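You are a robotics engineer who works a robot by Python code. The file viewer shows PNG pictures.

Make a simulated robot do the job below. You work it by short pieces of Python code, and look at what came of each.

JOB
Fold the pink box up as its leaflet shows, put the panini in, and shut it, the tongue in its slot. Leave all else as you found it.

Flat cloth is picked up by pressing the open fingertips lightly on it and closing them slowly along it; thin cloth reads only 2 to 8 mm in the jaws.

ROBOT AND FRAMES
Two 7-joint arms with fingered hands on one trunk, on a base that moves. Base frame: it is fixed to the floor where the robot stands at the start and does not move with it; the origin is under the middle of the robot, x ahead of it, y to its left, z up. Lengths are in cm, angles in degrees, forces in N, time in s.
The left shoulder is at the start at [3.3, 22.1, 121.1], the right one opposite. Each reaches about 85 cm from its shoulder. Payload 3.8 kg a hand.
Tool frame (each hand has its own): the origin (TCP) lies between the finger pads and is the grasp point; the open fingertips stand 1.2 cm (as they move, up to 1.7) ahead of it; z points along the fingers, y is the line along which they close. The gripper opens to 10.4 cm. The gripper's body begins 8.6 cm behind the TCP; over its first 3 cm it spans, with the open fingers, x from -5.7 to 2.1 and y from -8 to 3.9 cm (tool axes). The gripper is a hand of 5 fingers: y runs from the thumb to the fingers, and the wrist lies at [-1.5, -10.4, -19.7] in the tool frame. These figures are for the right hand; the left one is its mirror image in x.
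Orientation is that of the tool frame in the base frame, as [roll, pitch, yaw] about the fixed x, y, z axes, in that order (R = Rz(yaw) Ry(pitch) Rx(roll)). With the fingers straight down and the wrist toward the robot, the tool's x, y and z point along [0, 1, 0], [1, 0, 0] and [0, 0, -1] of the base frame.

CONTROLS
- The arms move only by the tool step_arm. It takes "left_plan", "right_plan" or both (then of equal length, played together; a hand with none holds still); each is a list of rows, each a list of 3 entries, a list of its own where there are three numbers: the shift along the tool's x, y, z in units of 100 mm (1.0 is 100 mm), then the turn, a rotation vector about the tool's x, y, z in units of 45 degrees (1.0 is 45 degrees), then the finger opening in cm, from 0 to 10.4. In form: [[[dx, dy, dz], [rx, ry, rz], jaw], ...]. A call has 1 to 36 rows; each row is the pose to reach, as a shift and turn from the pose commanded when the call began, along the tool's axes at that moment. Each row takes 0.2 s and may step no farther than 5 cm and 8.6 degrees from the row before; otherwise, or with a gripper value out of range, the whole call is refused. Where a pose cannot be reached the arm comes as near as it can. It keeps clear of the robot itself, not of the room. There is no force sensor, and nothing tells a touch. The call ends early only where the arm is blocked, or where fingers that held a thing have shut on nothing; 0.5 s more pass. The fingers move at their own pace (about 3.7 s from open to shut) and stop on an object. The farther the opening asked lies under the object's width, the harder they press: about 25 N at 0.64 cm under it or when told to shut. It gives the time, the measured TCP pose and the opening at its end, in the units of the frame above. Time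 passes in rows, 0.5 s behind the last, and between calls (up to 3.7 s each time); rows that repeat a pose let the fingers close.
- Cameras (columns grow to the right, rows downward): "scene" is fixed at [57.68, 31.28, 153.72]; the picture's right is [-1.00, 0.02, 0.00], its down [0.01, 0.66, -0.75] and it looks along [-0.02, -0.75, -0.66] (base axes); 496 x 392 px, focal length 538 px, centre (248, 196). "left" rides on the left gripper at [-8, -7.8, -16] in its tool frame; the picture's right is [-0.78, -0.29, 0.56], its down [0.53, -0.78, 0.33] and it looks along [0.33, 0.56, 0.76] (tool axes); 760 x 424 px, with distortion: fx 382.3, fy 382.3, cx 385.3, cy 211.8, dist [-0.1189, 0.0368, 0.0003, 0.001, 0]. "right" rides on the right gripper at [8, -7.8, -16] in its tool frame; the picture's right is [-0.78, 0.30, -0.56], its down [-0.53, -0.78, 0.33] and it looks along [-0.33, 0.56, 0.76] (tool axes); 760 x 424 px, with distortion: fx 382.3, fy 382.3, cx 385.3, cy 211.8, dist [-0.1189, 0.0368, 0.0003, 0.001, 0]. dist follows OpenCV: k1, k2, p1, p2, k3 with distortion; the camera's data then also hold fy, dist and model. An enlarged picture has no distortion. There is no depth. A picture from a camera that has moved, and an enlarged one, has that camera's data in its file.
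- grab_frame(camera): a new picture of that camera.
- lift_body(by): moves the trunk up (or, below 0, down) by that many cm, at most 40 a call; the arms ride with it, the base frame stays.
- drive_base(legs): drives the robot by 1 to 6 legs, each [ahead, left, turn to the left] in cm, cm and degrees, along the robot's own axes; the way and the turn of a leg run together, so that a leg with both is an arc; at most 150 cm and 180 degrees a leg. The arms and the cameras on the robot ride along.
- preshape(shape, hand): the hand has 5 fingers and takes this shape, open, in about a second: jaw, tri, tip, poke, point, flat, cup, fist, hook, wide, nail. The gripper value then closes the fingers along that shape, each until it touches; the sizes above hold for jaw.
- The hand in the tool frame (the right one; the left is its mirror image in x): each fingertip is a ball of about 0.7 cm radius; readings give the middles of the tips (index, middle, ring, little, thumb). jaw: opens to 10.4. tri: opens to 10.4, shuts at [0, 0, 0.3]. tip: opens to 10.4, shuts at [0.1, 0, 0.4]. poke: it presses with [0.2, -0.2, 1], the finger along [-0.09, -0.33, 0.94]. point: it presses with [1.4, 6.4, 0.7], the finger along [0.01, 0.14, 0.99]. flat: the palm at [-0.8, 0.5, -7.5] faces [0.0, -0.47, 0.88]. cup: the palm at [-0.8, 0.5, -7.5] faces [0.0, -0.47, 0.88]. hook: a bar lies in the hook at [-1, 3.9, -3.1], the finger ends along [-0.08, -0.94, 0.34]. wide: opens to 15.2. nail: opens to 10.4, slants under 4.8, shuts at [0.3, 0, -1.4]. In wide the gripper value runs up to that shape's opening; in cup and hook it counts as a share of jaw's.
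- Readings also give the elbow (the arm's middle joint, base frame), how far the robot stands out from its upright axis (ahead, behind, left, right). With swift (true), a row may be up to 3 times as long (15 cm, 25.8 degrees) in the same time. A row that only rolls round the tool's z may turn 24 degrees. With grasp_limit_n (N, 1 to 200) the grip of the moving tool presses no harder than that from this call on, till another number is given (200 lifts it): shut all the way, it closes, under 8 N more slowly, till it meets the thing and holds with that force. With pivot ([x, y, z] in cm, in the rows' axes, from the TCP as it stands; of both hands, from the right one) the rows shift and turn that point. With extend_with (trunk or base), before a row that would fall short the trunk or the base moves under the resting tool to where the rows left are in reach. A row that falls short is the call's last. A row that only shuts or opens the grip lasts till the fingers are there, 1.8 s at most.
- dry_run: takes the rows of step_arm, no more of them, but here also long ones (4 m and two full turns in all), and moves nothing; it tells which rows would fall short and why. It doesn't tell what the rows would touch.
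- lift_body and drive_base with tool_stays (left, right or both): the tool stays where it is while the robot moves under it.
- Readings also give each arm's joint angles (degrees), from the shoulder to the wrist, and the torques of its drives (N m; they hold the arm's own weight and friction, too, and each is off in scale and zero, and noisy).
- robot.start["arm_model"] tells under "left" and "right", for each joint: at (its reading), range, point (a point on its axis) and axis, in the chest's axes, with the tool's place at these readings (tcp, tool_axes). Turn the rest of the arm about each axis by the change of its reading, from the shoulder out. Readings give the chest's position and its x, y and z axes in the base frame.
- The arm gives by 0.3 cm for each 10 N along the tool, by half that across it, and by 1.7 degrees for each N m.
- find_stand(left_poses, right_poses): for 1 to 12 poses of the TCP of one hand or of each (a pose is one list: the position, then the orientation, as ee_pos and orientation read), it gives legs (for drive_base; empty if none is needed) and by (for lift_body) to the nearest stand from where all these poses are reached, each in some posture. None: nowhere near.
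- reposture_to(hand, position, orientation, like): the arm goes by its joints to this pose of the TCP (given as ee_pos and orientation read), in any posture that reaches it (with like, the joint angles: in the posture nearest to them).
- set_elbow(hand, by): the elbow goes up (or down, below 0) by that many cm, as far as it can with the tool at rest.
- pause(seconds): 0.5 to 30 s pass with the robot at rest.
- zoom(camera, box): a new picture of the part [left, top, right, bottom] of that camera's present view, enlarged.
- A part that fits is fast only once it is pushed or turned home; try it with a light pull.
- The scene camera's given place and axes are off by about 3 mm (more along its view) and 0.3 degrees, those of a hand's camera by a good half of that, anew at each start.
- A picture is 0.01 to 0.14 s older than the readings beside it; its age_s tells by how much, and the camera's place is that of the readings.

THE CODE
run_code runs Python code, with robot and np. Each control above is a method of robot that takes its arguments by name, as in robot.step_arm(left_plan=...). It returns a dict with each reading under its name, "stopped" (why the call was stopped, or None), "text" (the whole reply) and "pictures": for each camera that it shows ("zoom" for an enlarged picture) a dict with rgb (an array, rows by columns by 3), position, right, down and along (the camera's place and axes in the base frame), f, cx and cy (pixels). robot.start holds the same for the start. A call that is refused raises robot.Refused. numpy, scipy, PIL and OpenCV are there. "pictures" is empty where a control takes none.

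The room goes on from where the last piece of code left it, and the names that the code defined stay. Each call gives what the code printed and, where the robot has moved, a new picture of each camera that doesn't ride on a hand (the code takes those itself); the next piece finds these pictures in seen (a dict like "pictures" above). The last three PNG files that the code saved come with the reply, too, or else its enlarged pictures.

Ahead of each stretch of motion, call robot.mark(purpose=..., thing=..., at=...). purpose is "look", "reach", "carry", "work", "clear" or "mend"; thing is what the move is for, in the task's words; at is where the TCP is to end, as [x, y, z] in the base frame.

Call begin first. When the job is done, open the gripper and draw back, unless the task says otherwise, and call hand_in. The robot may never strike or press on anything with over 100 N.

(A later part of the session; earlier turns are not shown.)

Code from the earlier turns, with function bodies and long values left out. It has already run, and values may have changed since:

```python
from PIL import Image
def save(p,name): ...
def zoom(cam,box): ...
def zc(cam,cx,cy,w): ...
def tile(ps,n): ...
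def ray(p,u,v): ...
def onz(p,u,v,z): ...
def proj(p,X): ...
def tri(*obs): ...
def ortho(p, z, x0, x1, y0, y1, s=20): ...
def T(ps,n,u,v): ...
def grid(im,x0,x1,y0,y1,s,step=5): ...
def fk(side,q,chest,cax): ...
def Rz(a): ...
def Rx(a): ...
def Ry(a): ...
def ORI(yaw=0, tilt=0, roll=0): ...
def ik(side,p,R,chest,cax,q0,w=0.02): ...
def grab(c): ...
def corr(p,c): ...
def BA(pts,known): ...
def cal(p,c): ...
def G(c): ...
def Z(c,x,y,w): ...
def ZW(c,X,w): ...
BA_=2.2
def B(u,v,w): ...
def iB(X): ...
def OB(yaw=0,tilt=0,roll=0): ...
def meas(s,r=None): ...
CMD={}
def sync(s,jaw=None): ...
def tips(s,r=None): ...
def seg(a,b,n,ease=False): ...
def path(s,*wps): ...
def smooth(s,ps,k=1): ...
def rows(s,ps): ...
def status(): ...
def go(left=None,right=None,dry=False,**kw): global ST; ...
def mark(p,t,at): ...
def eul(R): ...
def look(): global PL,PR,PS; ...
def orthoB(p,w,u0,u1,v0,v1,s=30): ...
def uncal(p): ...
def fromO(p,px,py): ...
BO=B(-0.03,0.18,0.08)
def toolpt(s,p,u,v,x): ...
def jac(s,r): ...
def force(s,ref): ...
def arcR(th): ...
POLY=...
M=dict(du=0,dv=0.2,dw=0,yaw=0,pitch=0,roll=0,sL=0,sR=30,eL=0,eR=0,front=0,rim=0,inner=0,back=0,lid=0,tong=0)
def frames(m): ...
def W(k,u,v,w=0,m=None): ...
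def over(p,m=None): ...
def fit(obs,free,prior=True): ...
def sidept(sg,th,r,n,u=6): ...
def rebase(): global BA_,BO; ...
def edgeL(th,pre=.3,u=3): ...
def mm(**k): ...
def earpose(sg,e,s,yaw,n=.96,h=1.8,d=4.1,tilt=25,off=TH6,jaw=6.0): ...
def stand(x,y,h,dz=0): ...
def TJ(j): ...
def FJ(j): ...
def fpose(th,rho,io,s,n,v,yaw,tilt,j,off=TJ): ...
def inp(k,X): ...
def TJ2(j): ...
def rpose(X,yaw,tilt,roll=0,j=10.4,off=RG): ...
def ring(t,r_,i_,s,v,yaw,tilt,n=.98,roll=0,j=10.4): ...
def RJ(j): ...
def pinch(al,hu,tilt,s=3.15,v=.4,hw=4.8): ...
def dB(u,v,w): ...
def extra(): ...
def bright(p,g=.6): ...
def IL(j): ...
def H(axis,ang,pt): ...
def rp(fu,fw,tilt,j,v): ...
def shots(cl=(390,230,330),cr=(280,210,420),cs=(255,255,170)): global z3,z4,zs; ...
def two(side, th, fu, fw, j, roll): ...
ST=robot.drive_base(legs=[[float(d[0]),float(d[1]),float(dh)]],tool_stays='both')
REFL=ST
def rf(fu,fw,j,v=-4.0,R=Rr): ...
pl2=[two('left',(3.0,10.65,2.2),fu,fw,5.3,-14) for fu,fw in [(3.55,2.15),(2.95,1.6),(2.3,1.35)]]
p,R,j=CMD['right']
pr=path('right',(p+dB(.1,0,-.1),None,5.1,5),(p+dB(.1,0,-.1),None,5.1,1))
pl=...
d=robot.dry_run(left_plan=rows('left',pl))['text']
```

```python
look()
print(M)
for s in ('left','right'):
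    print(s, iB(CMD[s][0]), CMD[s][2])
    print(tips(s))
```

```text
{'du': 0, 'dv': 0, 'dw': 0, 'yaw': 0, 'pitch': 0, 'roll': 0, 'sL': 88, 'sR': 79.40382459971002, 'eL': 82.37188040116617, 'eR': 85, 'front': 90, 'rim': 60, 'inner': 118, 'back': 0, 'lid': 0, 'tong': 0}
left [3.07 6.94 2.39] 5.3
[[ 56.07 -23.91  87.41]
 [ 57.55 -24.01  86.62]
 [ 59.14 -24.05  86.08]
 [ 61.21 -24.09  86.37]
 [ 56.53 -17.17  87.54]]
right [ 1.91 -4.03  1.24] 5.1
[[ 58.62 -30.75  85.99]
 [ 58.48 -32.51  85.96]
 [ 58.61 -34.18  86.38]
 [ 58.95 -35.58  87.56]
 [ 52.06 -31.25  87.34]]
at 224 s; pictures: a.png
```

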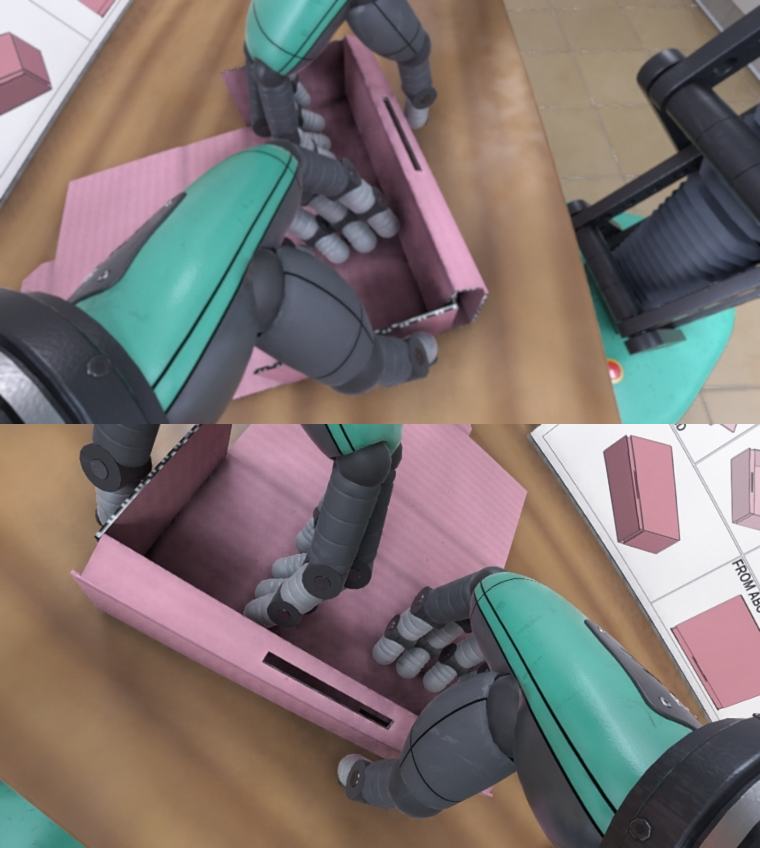

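```python
shots((420,230,300),(270,200,460),(255,255,190))
print(ST['text'])
```

```text
t: 223.6
left_ee_pos: [56.78, -20.66, 87.64]
left_orientation: [-176.6, 29.8, 2.5]
left_gripper_width: 5.31
left_shape: jaw
left_fingertips: [[-0.62, 3.25, 0.43], [1.05, 3.41, 0.37], [2.69, 3.5, 0.05], [4.34, 3.55, -1.24], [-0.04, -3.48, 0.34]]
left_joint angles: [51.6, 16.5, -36.2, 61.4, 80.4, -100.8, -46.3]
left_joint torques: [14.56, 0.91, 3.44, 6.13, 1.21, -0.36, -0.14]
left_elbow: [37.55, 1.5, 103.29]
right_ee_pos: [55.37, -31.32, 87.0]
right_orientation: [-169.1, -0.3, 88.8]
right_gripper_width: 5.12
right_shape: jaw
right_fingertips: [[0.63, 3.37, 0.38], [-1.13, 3.27, 0.42], [-2.79, 3.35, -0.03], [-4.18, 3.49, -1.26], [0.0, -3.32, 0.29]]
right_joint angles: [38.6, 20.0, -49.6, 105.9, 20.1, -94.2, 49.6]
right_joint torques: [6.93, 1.25, 3.34, 0.61, -0.47, 0.04, -0.06]
right_elbow: [28.42, -56.76, 98.74]
left joints allow a turn about the tool's z of: [30.0, -180.0]
trunk travel left (down, up): [-28.5, 17.1]
robot x, y, heading: [9.67, -25.4, -4.0]
stands out: [62.6, 38.1, 36.3, 37.0]
chest position: [8.98, -25.37, 121.32]
chest axes: [[0.9947, -0.0677, -0.0774], [0.0679, 0.9977, 0.0002], [0.0773, -0.0055, 0.997]]
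at 224 s; pictures: b.png, c.png
```

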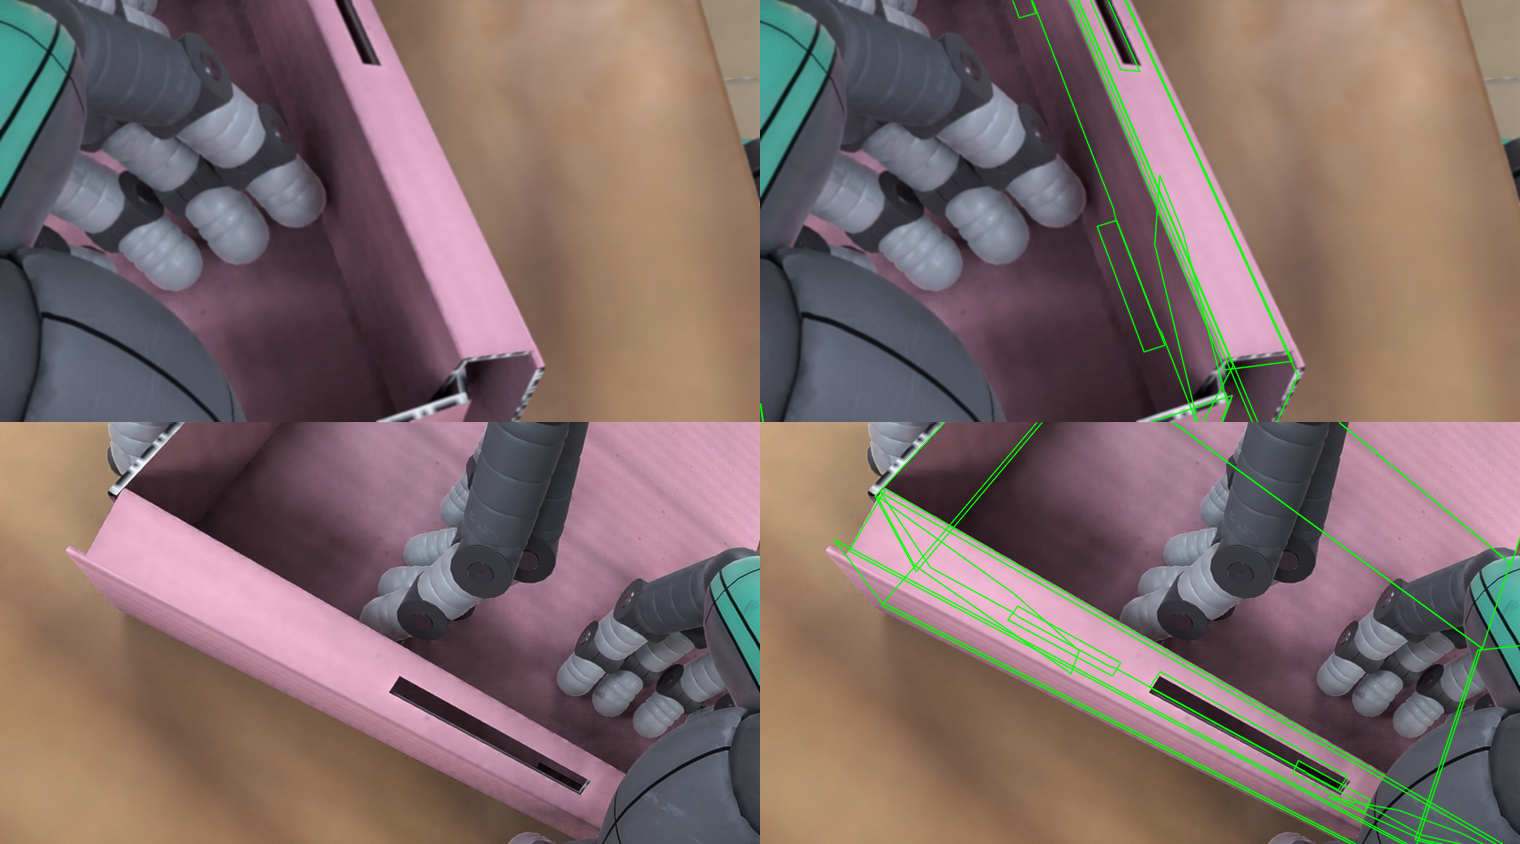

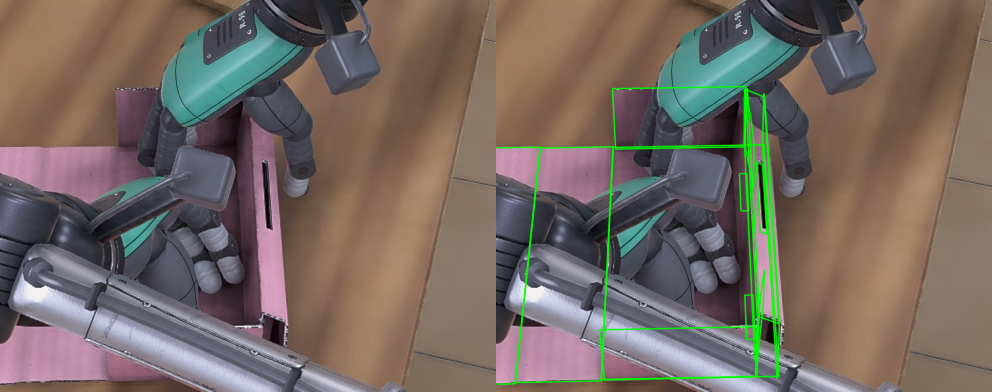

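```python
Lp=two('left',(2.8,10.4,1.7),2.2,1.55,5.3,-30); print(two.last)
Rs=two('right',(2.7,-10.55,2.5),1.2,5.4,6.3,0); print(two.last)   # seated pose
def dj(pose,side,j,keep='idx'):
    # change opening, keeping index tip in place
    p,R,j0=pose; return (p-R@np.array([0,(j-j0)/2,0]),R,j)
def up(pose,d): return (pose[0]+np.array(dB(*d)),pose[1],pose[2])
Ra=up(dj(Rs,'right',8.3),(0,0,1.5))
print('approach thumb',iB(Ra[0]+Ra[1]@TJ(8.3)))
c=CMD['right']
R1=up(c,(0,-0.3,6.2))
R2=up(Ra,(0,-0.3,3.8))
pr=[c]*3+seg(c,R1,4)+seg(R1,R2,15)+seg(R2,Ra,4)
pr=pr[:3]+smooth('right',pr[3:],1)
for p,R,j in pr[2::2]: print(iB(p+R@TJ(j)),iB(p+R@(FJ(j)+[.6,0,0])),iB(p+R@RJ(j)))
pl=seg(CMD['left'],Lp,3)
go(left=pl,right=pr,dry=True)
```

```text
(np.float64(-90.4), np.float64(-3.3), array([2.2 , 3.55, 1.55]))
(np.float64(97.1), np.float64(22.2), array([ 1.2 , -3.39,  5.4 ]))
approach thumb [  2.93 -12.39   3.24]
[-1.43 -3.93  1.64] [ 5.07 -3.52  0.18] [ 5.06 -6.84  0.53]
[-1.43 -4.08  4.74] [ 5.07 -3.67  3.28] [ 5.06 -6.99  3.63]
[-1.43 -4.37  7.46] [ 5.07 -3.77  6.05] [ 5.15 -7.1   6.37]
[-1.53 -5.56  7.88] [ 5.2  -3.55  6.83] [ 5.91 -6.81  6.98]
[-1.42 -6.93  7.85] [ 5.13 -3.25  7.35] [ 6.53 -6.28  7.35]
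[-1.09 -8.29  7.76] [ 4.83 -2.99  7.92] [ 6.87 -5.63  7.84]
[-0.53 -9.58  7.61] [ 4.32 -2.81  8.54] [ 6.9  -4.93  8.44]
[  0.25 -10.74   7.44] [ 3.61 -2.78  9.18] [ 6.6  -4.28  9.12]
[  1.22 -11.7    7.26] [ 2.73 -2.96  9.81] [ 5.97 -3.76  9.87]
[  2.34 -12.43   7.11] [ 1.73 -3.37 10.41] [ 5.06 -3.45 10.64]
[  2.93 -12.61   6.09] [ 1.2  -3.61  9.74] [ 4.51 -3.32 10.08]
[  2.93 -12.46   4.19] [ 1.2  -3.46  7.84] [ 4.51 -3.17  8.18]
every row is in reach
left fingertips at the last pose, as now bent (base frame): [[55.8, -23.9, 86.8], [57.3, -24.0, 85.9], [58.9, -24.0, 85.5], [60.9, -24.2, 85.7], [56.4, -17.1, 87.0]]
right fingertips at the last pose, as now bent (base frame): [[54.9, -32.2, 91.5], [56.6, -32.0, 91.5], [58.3, -31.9, 91.8], [59.7, -32.0, 93.0], [56.3, -38.3, 89.0]]
at 224 s; pictures: scene
```

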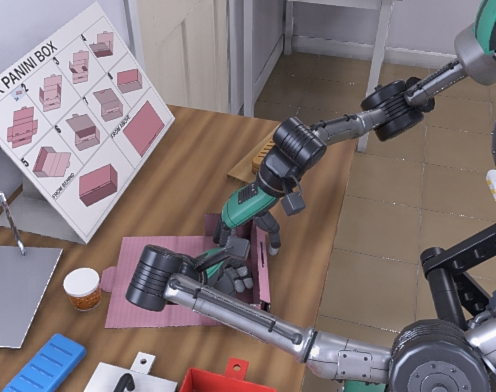

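```python
mark('work','inner wall of the pink box',Lp[0])
ST0=ST
go(left=pl)
print(force('left',REFL),force('left',ST0))
print(iB(tips('left')[2]),iB(tips('left')[1]))
z3=Z('left',400,270,200); z4=Z('right',270,200,460)
Image.fromarray(tile([bright(z3),over(z3),z4,over(z4)],2)).save('b.png')
```

```text
t 224.6 stopped None chest [8.93, -25.35, 121.33]
left tcp [3.16 6.95 2.29] err [0.24 0.01 0.53] [-0.81 -0.67  0.09] jaw 5.31 idx [2.48 3.77 2.09] th [ 2.98 10.44  2.16]
   tips [[-0.55, 3.18, 0.38], [1.05, 3.41, 0.37], [2.72, 3.4, -0.15], [4.34, 3.55, -1.24], [-0.04, -3.48, 0.34]]
   q [51.6, 16.3, -36.4, 60.8, 80.3, -100.6, -47.7] tau [9.18, 1.93, 0.25, 3.1, -0.21, -0.32, -0.14] elbow [37.53, 1.52, 103.28]
right tcp [ 1.78 -3.7   1.8 ] err [-0.13  0.33  0.56] [ 0.37 -1.41  0.19] jaw 5.29 idx [ 5.23 -3.19  0.8 ] th [-1.54 -3.61  2.13]
   tips [[0.59, 3.56, 0.36], [-1.21, 3.43, 0.4], [-2.79, 3.35, -0.03], [-4.18, 3.49, -1.26], [0.0, -3.32, 0.29]]
   q [38.6, 20.1, -49.6, 105.8, 20.0, -94.0, 49.6] tau [5.82, 1.28, 2.83, 1.33, 0.03, -0.23, -0.08] elbow [28.42, -56.76, 98.74]
[ 4.06 -0.29 10.11] [ 2.29 -0.17 11.4 ]
[5.59 3.59 0.94] [3.88 3.57 1.31]
at 225 s; pictures: scene, b.png
```

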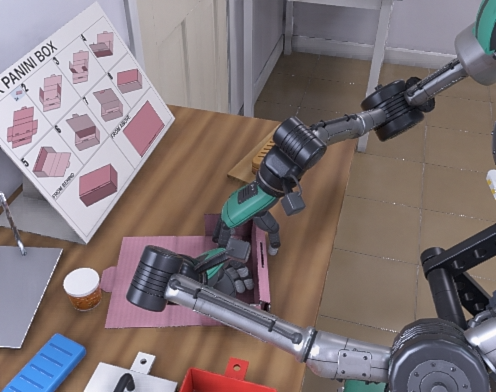

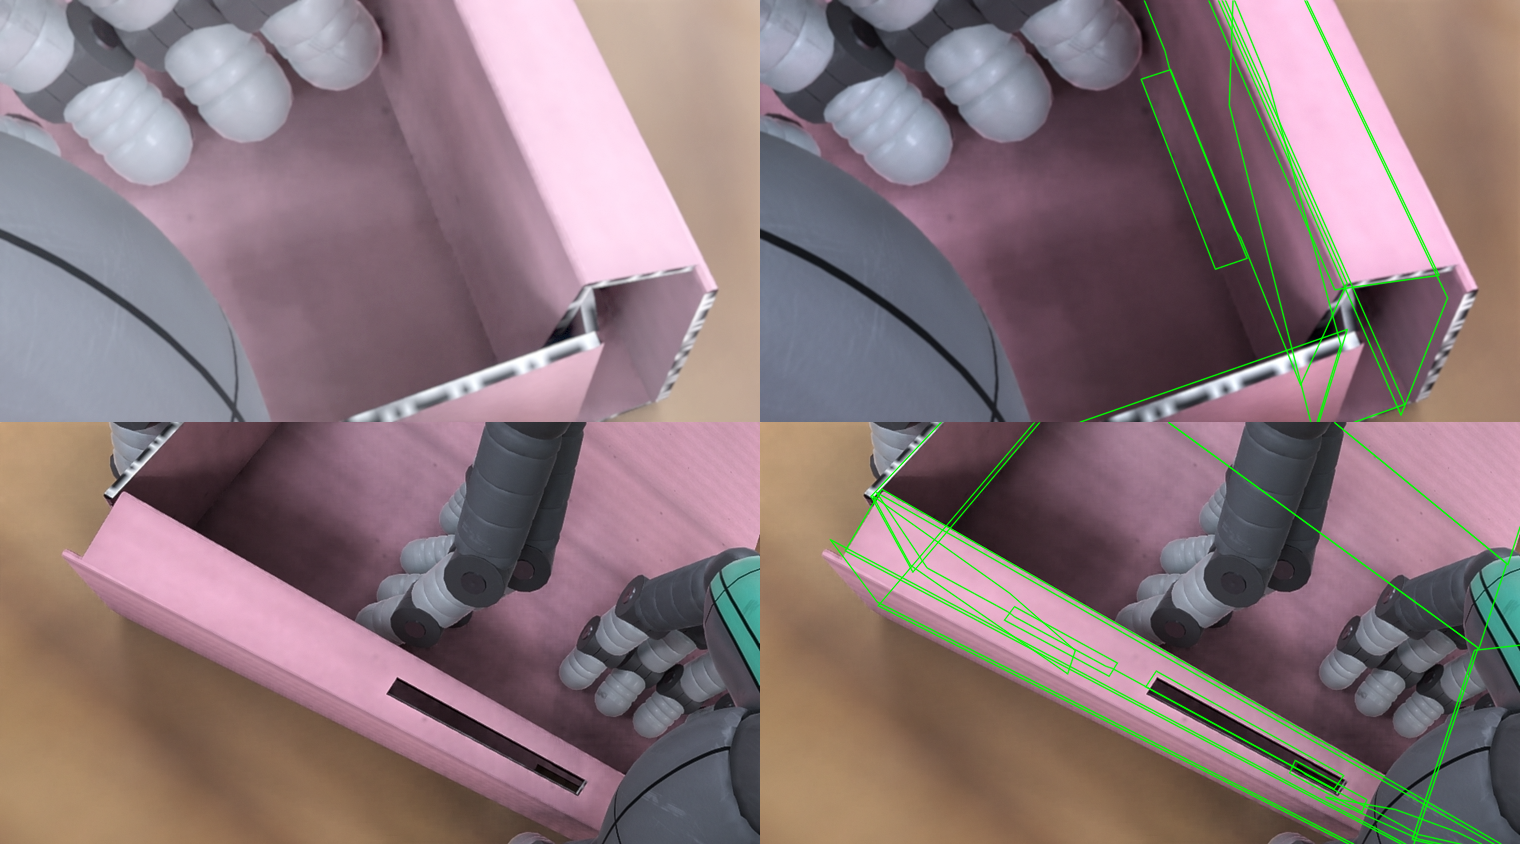

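```python
La=up(Lp,(-0.2,0,0.55)); Lp=up(Lp,(-0.2,0,-0.05))
mark('work','inner wall of the pink box',Lp[0])
go(left=seg(CMD['left'],La,2)+[La]+seg(La,Lp,2))
print(force('left',REFL),force('left',ST0))
print(iB(tips('left')[2]),iB(tips('left')[1]))
z3=Z('left',400,270,200); z4=Z('right',270,200,460)
Image.fromarray(tile([bright(z3),over(z3),z4,over(z4)],2)).save('b.png')
```

```text
t 226.1 stopped None chest [8.99, -25.3, 121.33]
left tcp [3.13 6.7  2.39] err [ 0.41 -0.24  0.68] [-0.81 -0.77  0.19] jaw 5.3 idx [2.46 3.25 2.25] th [ 3.05 10.2   2.37]
   tips [[-0.58, 3.45, 0.32], [1.05, 3.41, 0.37], [2.7, 3.31, 0.0], [4.34, 3.55, -1.24], [0.0, -3.5, 0.19]]
   q [51.2, 16.5, -36.2, 61.9, 80.3, -100.5, -47.1] tau [8.96, 0.15, -0.37, 2.75, 0.22, -0.5, -0.08] elbow [37.18, 1.55, 103.63]
right tcp [ 2.02 -3.63  1.89] err [0.11 0.4  0.65] [ 0.36 -1.51 -0.02] jaw 5.19 idx [ 5.27 -3.06  0.9 ] th [-1.3  -3.53  2.21]
   tips [[0.66, 3.36, 0.39], [-1.14, 3.34, 0.42], [-2.79, 3.35, -0.03], [-4.18, 3.49, -1.26], [0.0, -3.32, 0.29]]
   q [38.6, 20.1, -49.6, 105.7, 19.9, -93.9, 49.6] tau [5.53, 0.78, 2.25, 1.49, 0.45, -0.94, -0.17] elbow [28.42, -56.76, 98.74]
[ 6.27  1.57 10.27] [ 4.5   1.7  11.54]
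[5.48 3.44 0.93] [3.86 3.32 1.41]
at 226 s; pictures: scene, b.png
```

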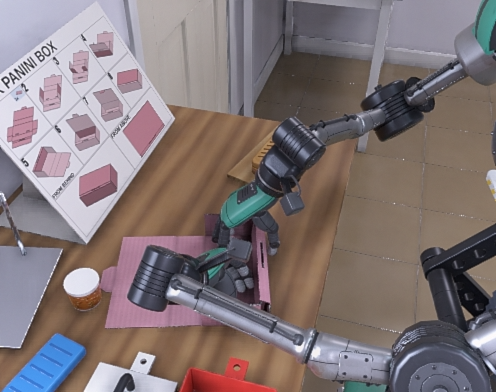

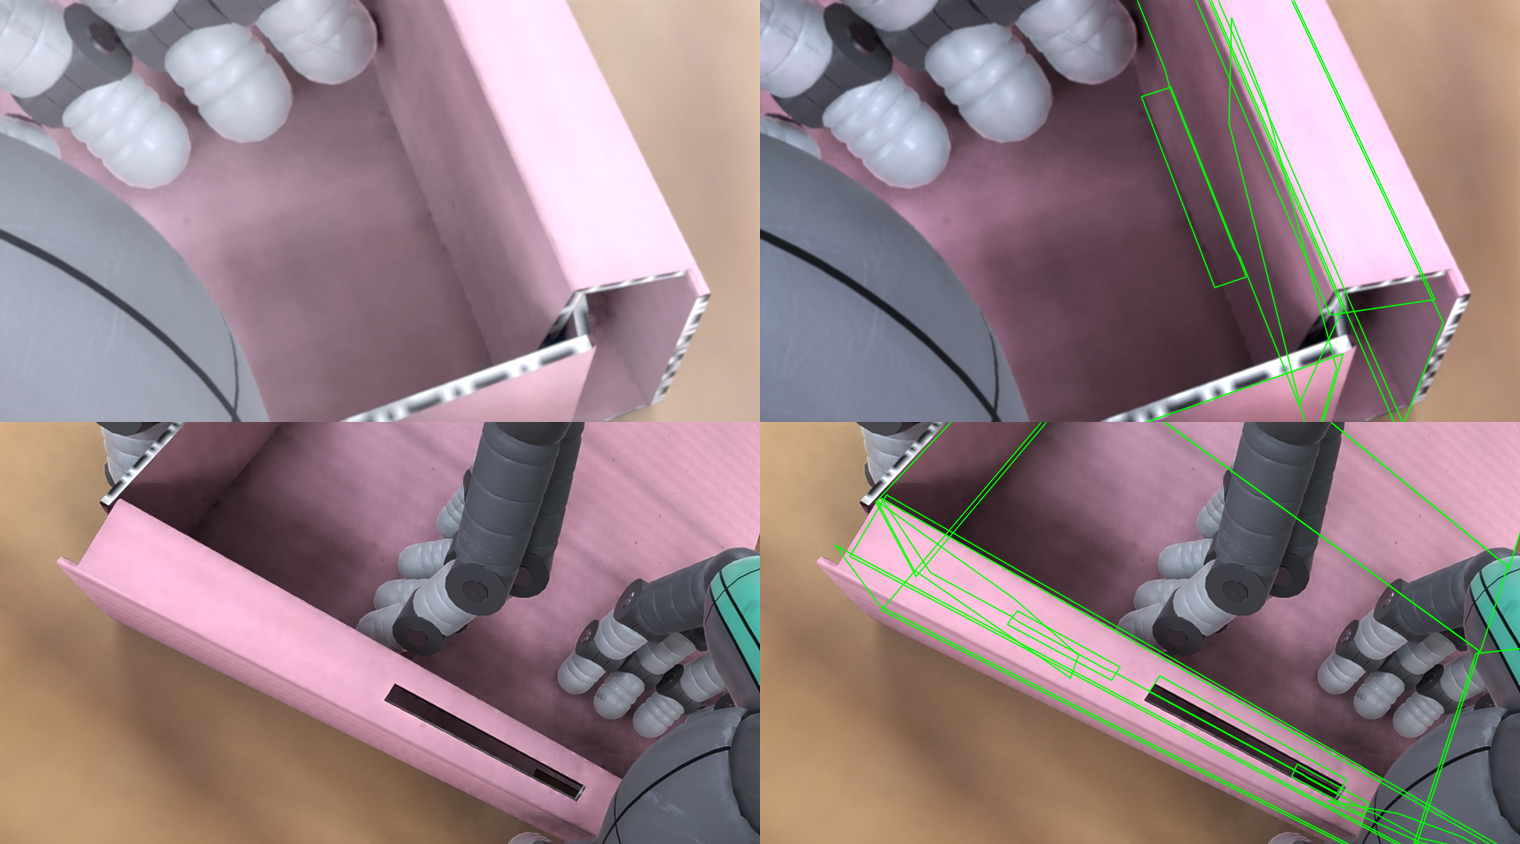

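```python
mark('reach','rim and right side wall of the pink box',Ra[0])
go(right=pr[3:])
REFR=ST
print(force('left',REFL))
look()
shots((400,250,300),(330,220,420),(255,255,190))
```

```text
t 231.3 stopped None chest [8.88, -25.3, 121.38]
left tcp [3.02 6.98 2.38] err [0.3  0.04 0.67] [-0.81 -0.77 -0.11] jaw 5.32 idx [2.33 3.53 2.24] th [ 2.94 10.38  2.16]
   tips [[-0.58, 3.45, 0.32], [1.05, 3.41, 0.37], [2.73, 3.44, 0.02], [4.34, 3.55, -1.24], [0.08, -3.39, 0.37]]
   q [51.1, 16.7, -36.2, 62.2, 80.4, -100.6, -47.1] tau [8.84, -0.43, -0.23, 2.48, -0.02, 0.16, -0.01] elbow [37.27, 1.36, 103.2]
right tcp [ 2.28 -7.57  5.33] err [-0.1   0.38 -0.06] [-0.08 -0.11 -0.01] jaw 8.41 idx [ 1.11 -3.06  6.62] th [  2.9  -12.02   3.14]
   tips [[0.6, 4.77, 0.54], [-1.11, 4.87, 0.42], [-2.75, 4.9, 0.04], [-4.31, 4.83, -1.53], [-0.06, -4.99, 0.34]]
   q [40.4, 28.1, -32.1, 81.3, 97.6, -85.1, -74.8] tau [12.73, 2.02, 5.64, 4.97, 0.88, 0.33, -0.06] elbow [28.3, -61.22, 101.15]
[ 4.31  3.26 11.94]
at 231 s; pictures: scene, a.png, b.png, c.png
```

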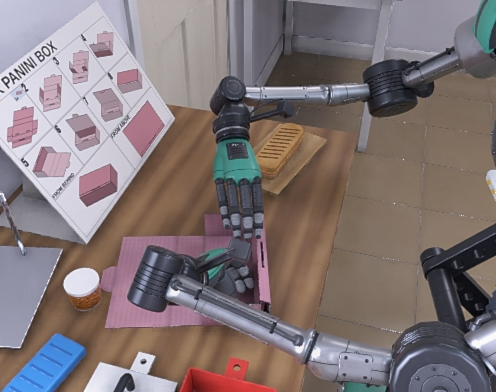

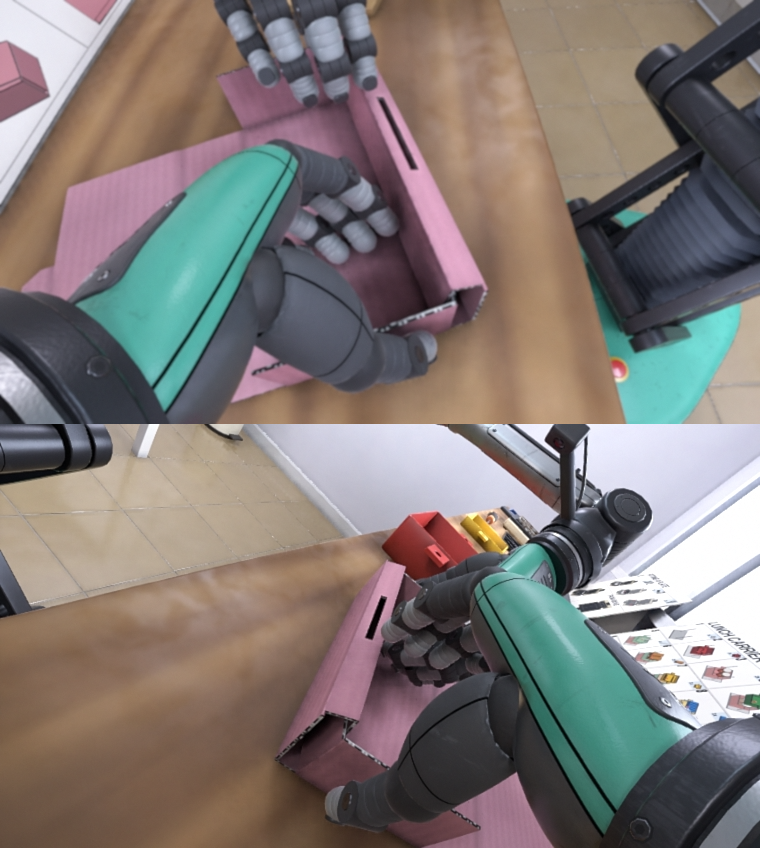

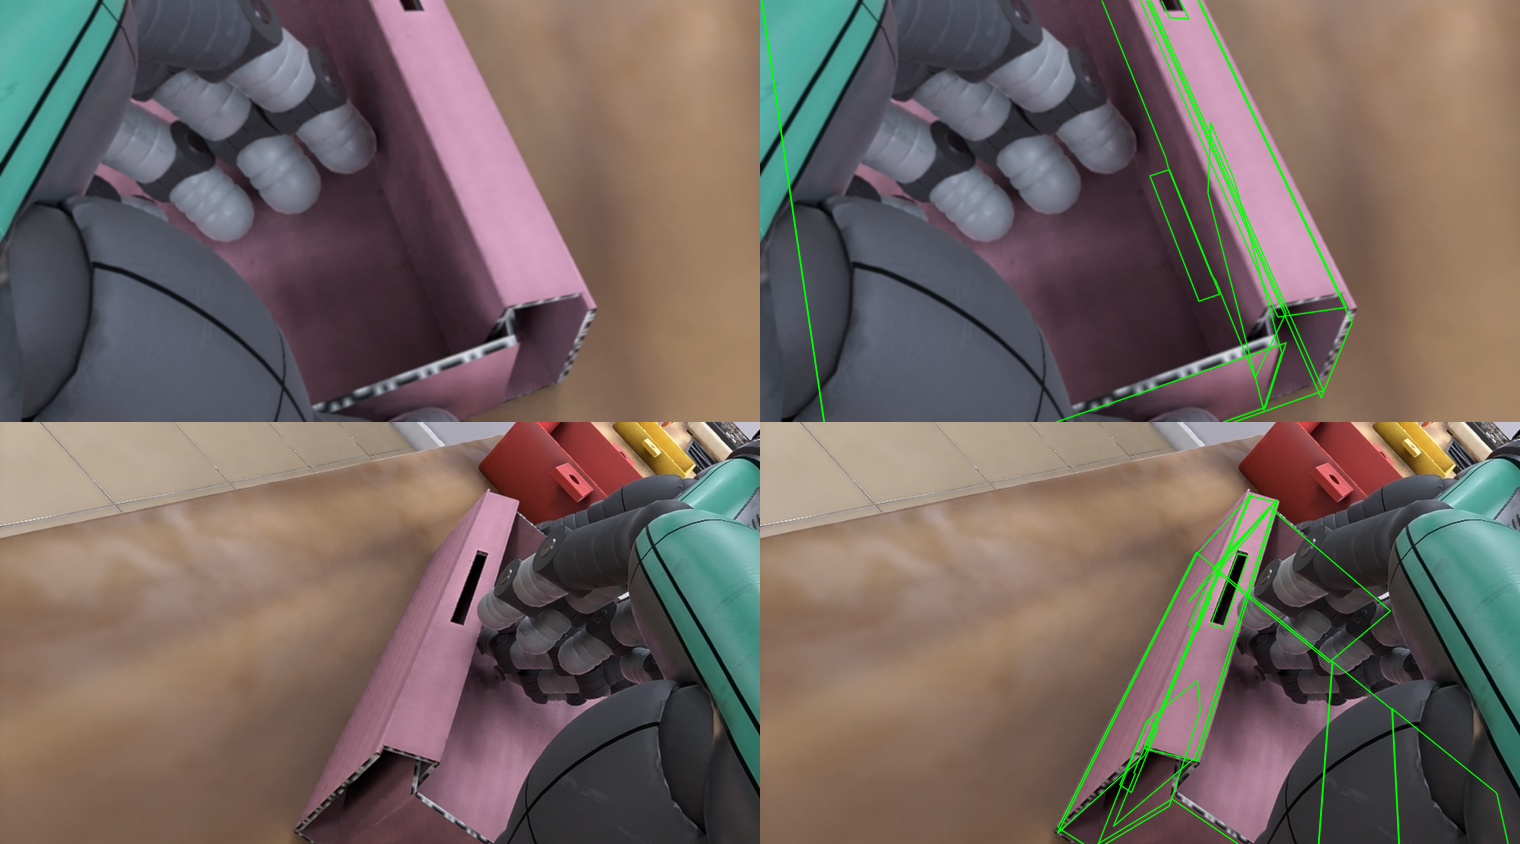

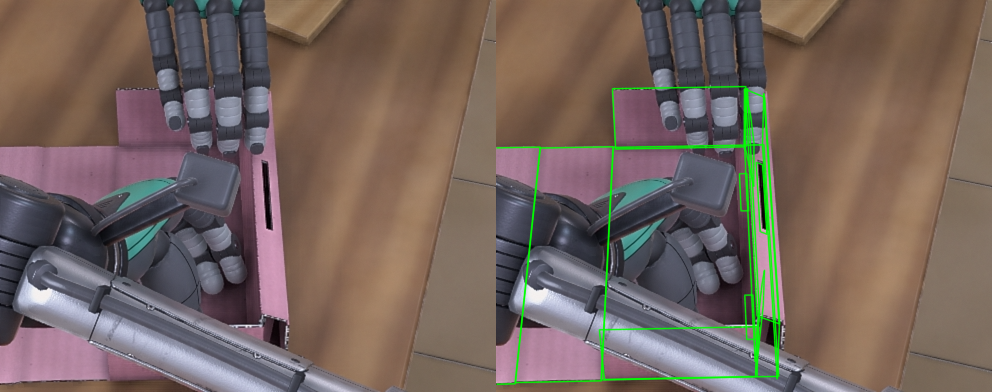

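```python
Rs=two('right',(2.6,-10.5,2.5),1.0,5.4,6.3,0)
Rb=up(Rs,(0,0,1.1))
mark('work','right side wall of the pink box',Rb[0])
go(right=seg(CMD['right'],Rb,6))
print(force('left',REFL),force('right',REFR)); extra()
def ends():
    global z3,z4
    z3=Z('left',410,260,240); z4=Z('right',335,270,260)
    Image.fromarray(tile([bright(z3),over(z3),bright(z4),over(z4)],2)).save('b.png')
ends()
```

```text
t 233.0 stopped None chest [9.06, -25.47, 121.42]
left tcp [3.06 6.79 2.42] err [ 0.34 -0.15  0.71] [-0.73 -0.77 -0.06] jaw 5.33 idx [2.35 3.46 2.19] th [ 2.95 10.33  2.29]
   tips [[-0.56, 3.34, 0.41], [1.05, 3.41, 0.37], [2.7, 3.31, 0.02], [4.34, 3.55, -1.24], [0.02, -3.53, 0.32]]
   q [51.1, 16.7, -36.2, 62.2, 80.4, -100.7, -47.1] tau [9.72, -0.54, -0.14, 2.42, -0.09, 0.53, -0.1] elbow [37.27, 1.36, 103.2]
right tcp [ 2.   -7.08  5.27] err [-0.11 -0.09 -0.1 ] [ 0.12 -0.08  0.09] jaw 5.73 idx [ 0.95 -3.77  6.19] th [  2.21 -10.32   3.67]
   tips [[0.58, 3.52, 0.45], [-1.0, 3.71, 0.4], [-2.75, 3.91, 0.02], [-4.32, 4.05, -1.27], [0.25, -3.6, 0.25]]
   q [40.4, 27.5, -32.6, 81.6, 97.4, -85.1, -74.7] tau [12.95, 1.08, 5.67, 5.66, 1.13, 0.56, -0.06] elbow [28.21, -60.8, 101.25]
[ 2.49  3.78 12.05] [-0.35 -1.72 -0.6 ]
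{} []
at 233 s; pictures: scene, b.png
```

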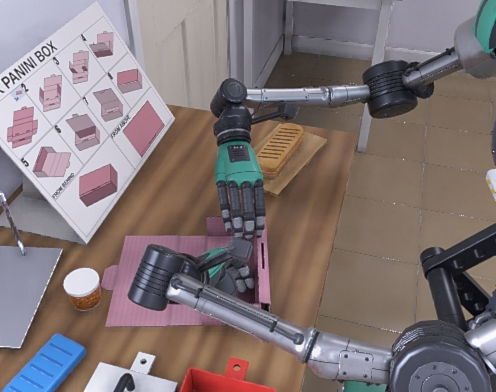

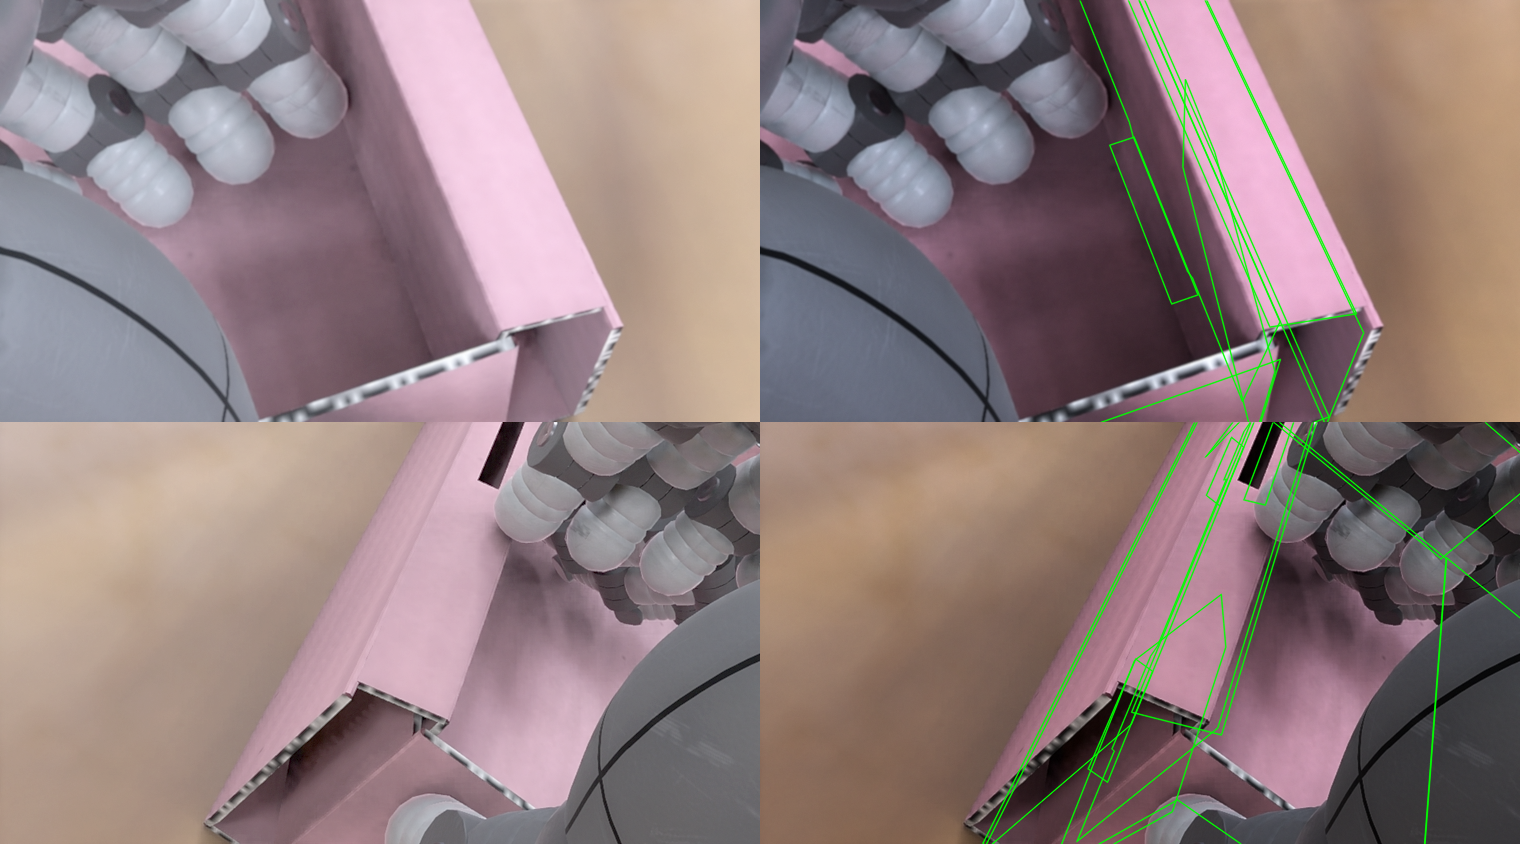

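```python
print(POLY['rim'],POLY['inner'],POLY['front'],POLY['eL'],POLY['sL'])
za=Z('left',460,305,90); zb=Z('right',320,310,130); zs=Z('scene',200,270,220)
print(iB(za['position']),iB(zb['position']))
Image.fromarray(tile([bright(za),over(za),bright(zb),over(zb)],2)).save('b.png')
Image.fromarray(tile([zs,over(zs)],2)).save('c.png')
```

```text
[(-4.85, 9.43), (-6.35, 9.43), (-6.35, -9.43), (-4.85, -9.43)] [(-6.35, 9.43), (-11.05, 9.1), (-11.05, 6.85), (-11.25, 6.65), (-11.25, 3.8), (-11.05, 3.6), (-11.05, -3.6), (-11.25, -3.8), (-11.25, -6.65), (-11.05, -6.85), (-11.05, -9.1), (-6.35, -9.43)] [(0, 9.72), (-4.85, 9.72), (-4.85, -9.72), (0, -9.72)] [(1.27, 9.86), (-3.8, 9.86), (-3.8, 13.3), (-2.0, 14.3), (1.27, 14.3)] [(1.27, 9.62), (1.27, 14.53), (10.25, 14.53), (10.25, 9.62)]
[ 4.14 13.69 20.23] [ -4.35 -21.46  17.22]
at 233 s; pictures: b.png, c.png
```

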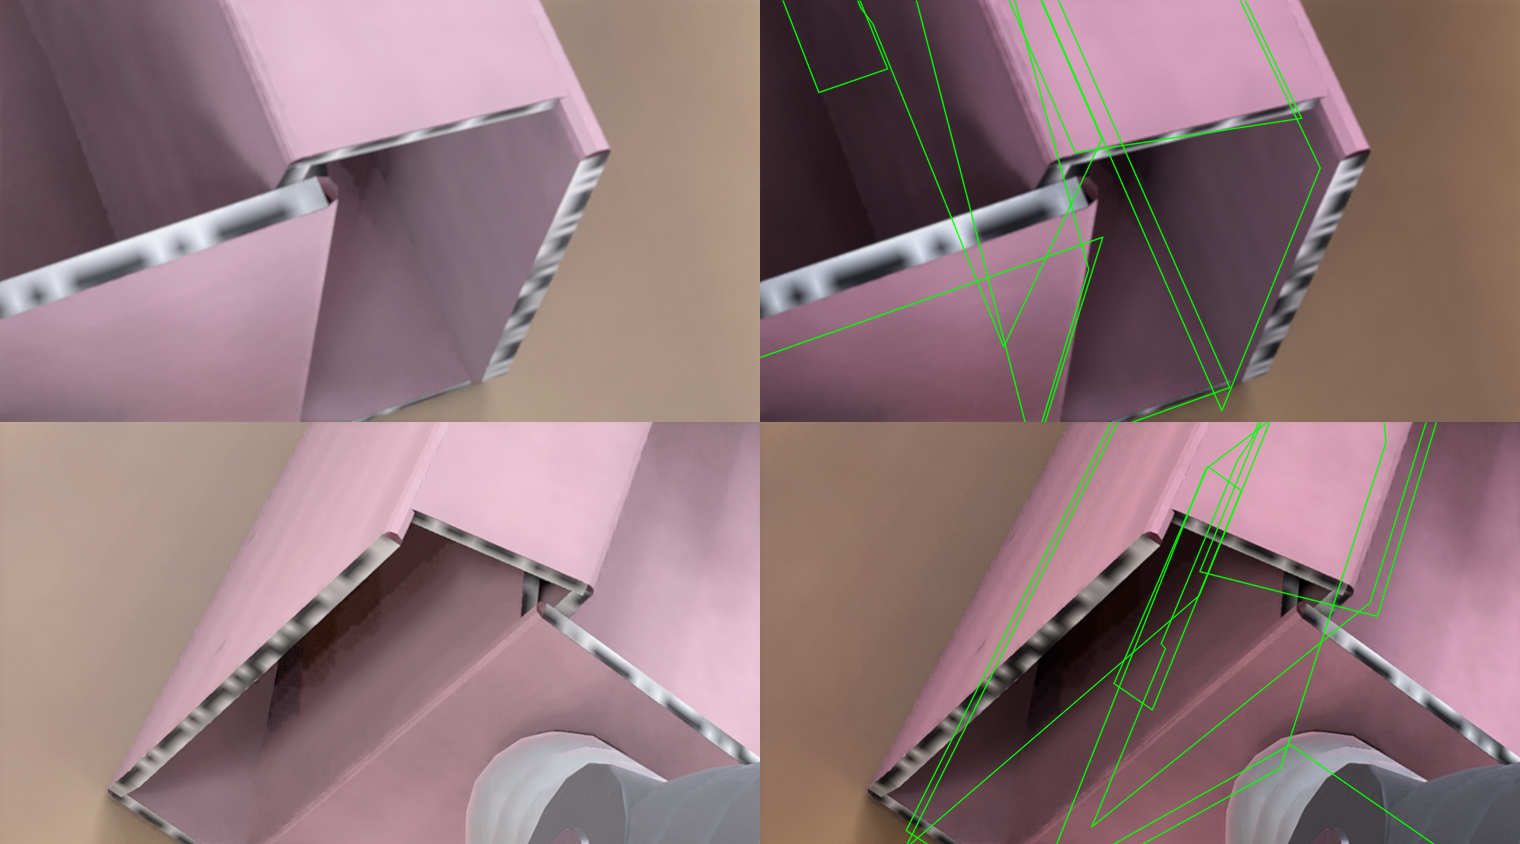

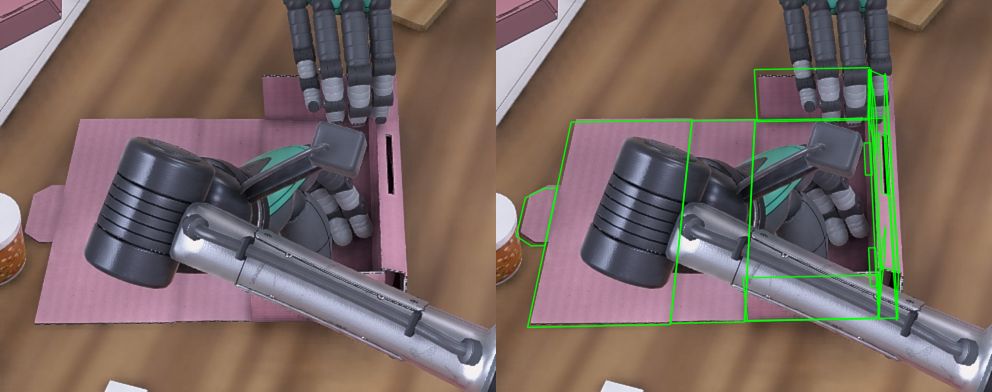

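```python
fit([('front',(0,9.72),za,(483,381)),('front',(-4.85,9.72),za,(583,158)),('rim',(-6.35,9.43),za,(305,170)),('sL',(1.27,14.53),za,(318,178)),
     ('front',(0,-9.72),zb,(125,790-422)),('front',(-4.85,-9.72),zb,(399,544-422)),('rim',(-6.35,-9.43),zb,(582,592-422)),('sR',(1.27,-14.53),zb,(548,603-422)),
     ('lid',(25.08,9.77),zs,(35,322)),('lid',(25.08,-9.77),zs,(80,119))],['du','dv','yaw','sL','sR','front','rim'])
rebase(); print(BO,BA_)
Rc=up(Rb,(0.05,-0.12,-1.75))
mark('work','rim of the pink box',Rc[0])
go(right=seg(CMD['right'],Rc,7))
print(force('left',REFL),force('right',REFR)); extra()
ends()
```

```text
{'du': -0.24, 'dv': 0.08, 'yaw': -0.96, 'sL': 92.42, 'sR': 93.44, 'front': 89.78, 'rim': 66.31} res [0.23 0.08 0.09 0.08 0.27 0.13 0.07 0.11 0.11 0.08]
[ 53.34 -27.52  85.18] -0.6755482626203126
[ 53.34 -27.52  85.18] -0.6755482626203126
t 234.9 stopped None chest [8.89, -25.28, 121.42]
left tcp [3.22 6.86 2.31] err [ 0.37 -0.06  0.6 ] [-0.72 -0.77  0.04] jaw 5.27 idx [2.59 3.54 2.23] th [ 3.04 10.39  2.18]
   tips [[-0.61, 3.31, 0.27], [1.05, 3.41, 0.37], [2.7, 3.33, -0.05], [4.34, 3.55, -1.24], [0.02, -3.53, 0.32]]
   q [51.1, 16.7, -36.2, 62.2, 80.3, -100.6, -47.0] tau [8.96, -0.19, -0.11, 2.9, -0.02, 0.48, -0.09] elbow [37.27, 1.36, 103.2]
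right tcp [ 2.4  -6.96  4.09] err [-0.12  0.18  0.47] [ 1.17 -0.34  0.09] jaw 6.44 idx [ 1.21 -3.19  5.37] th [  2.92 -10.56   2.29]
   tips [[0.58, 4.1, 0.37], [-1.12, 3.83, 0.36], [-2.75, 3.91, 0.02], [-4.25, 4.09, -1.13], [0.06, -4.05, 0.21]]
   q [39.6, 26.9, -32.4, 79.6, 97.7, -84.7, -77.3] tau [7.49, 2.1, 2.33, 3.07, -0.77, -0.23, -0.13] elbow [28.18, -60.4, 100.4]
[ 2.96  3.91 12.14] [ 1.43 -1.56 10.69]
{} []
at 235 s; pictures: scene, b.png
```

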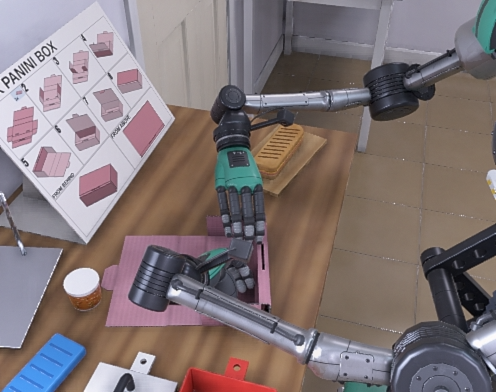

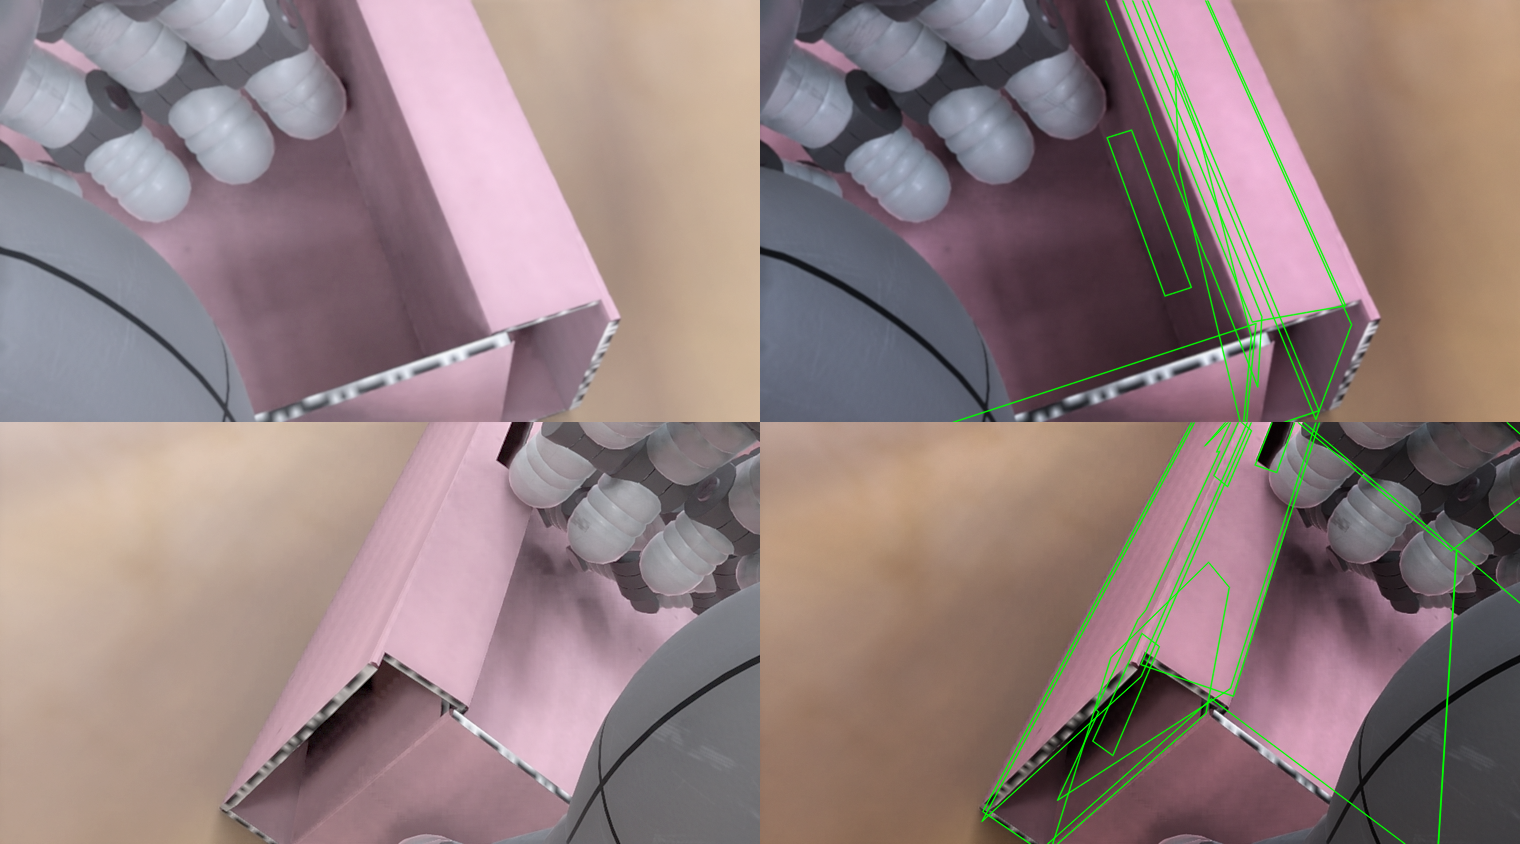

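```python
def feet():
    global za,zb,zc,zd
    za=Z('left',460,305,90); zb=Z('right',325,305,130); zc=ZW('left',B(1.7,5.5,0),90); zd=ZW('left',B(1.7,-5.2,0),70)
    Image.fromarray(tile([bright(za),bright(zb),bright(zc),bright(zd)],2)).save('b.png')
feet()
```

```text
Traceback (most recent call last):
  File "code102", line 5, in <module>
    feet()
    ~~~~^^
  File "code102", line 3, in feet
    za=Z('left',460,305,90); zb=Z('right',325,305,130); zc=ZW('left',B(1.7,5.5,0),90); zd=ZW('left',B(1.7,-5.2,0),70)
                                                                                          ~~^^^^^^^^^^^^^^^^^^^^^^^^^
  File "code15", line 8, in ZW
    u,v=proj(G(c),X)[0]; return Z(c,u,v,w)
                                ~^^^^^^^^^
  File "code15", line 6, in Z
    def Z(c,x,y,w): return cal(zc(c,x,y,w),c)
                               ~~^^^^^^^^^
TypeError: 'dict' object is not callable
at 235 s; pictures: 487_zoom.png, 488_zoom.png, 490_zoom.png
```

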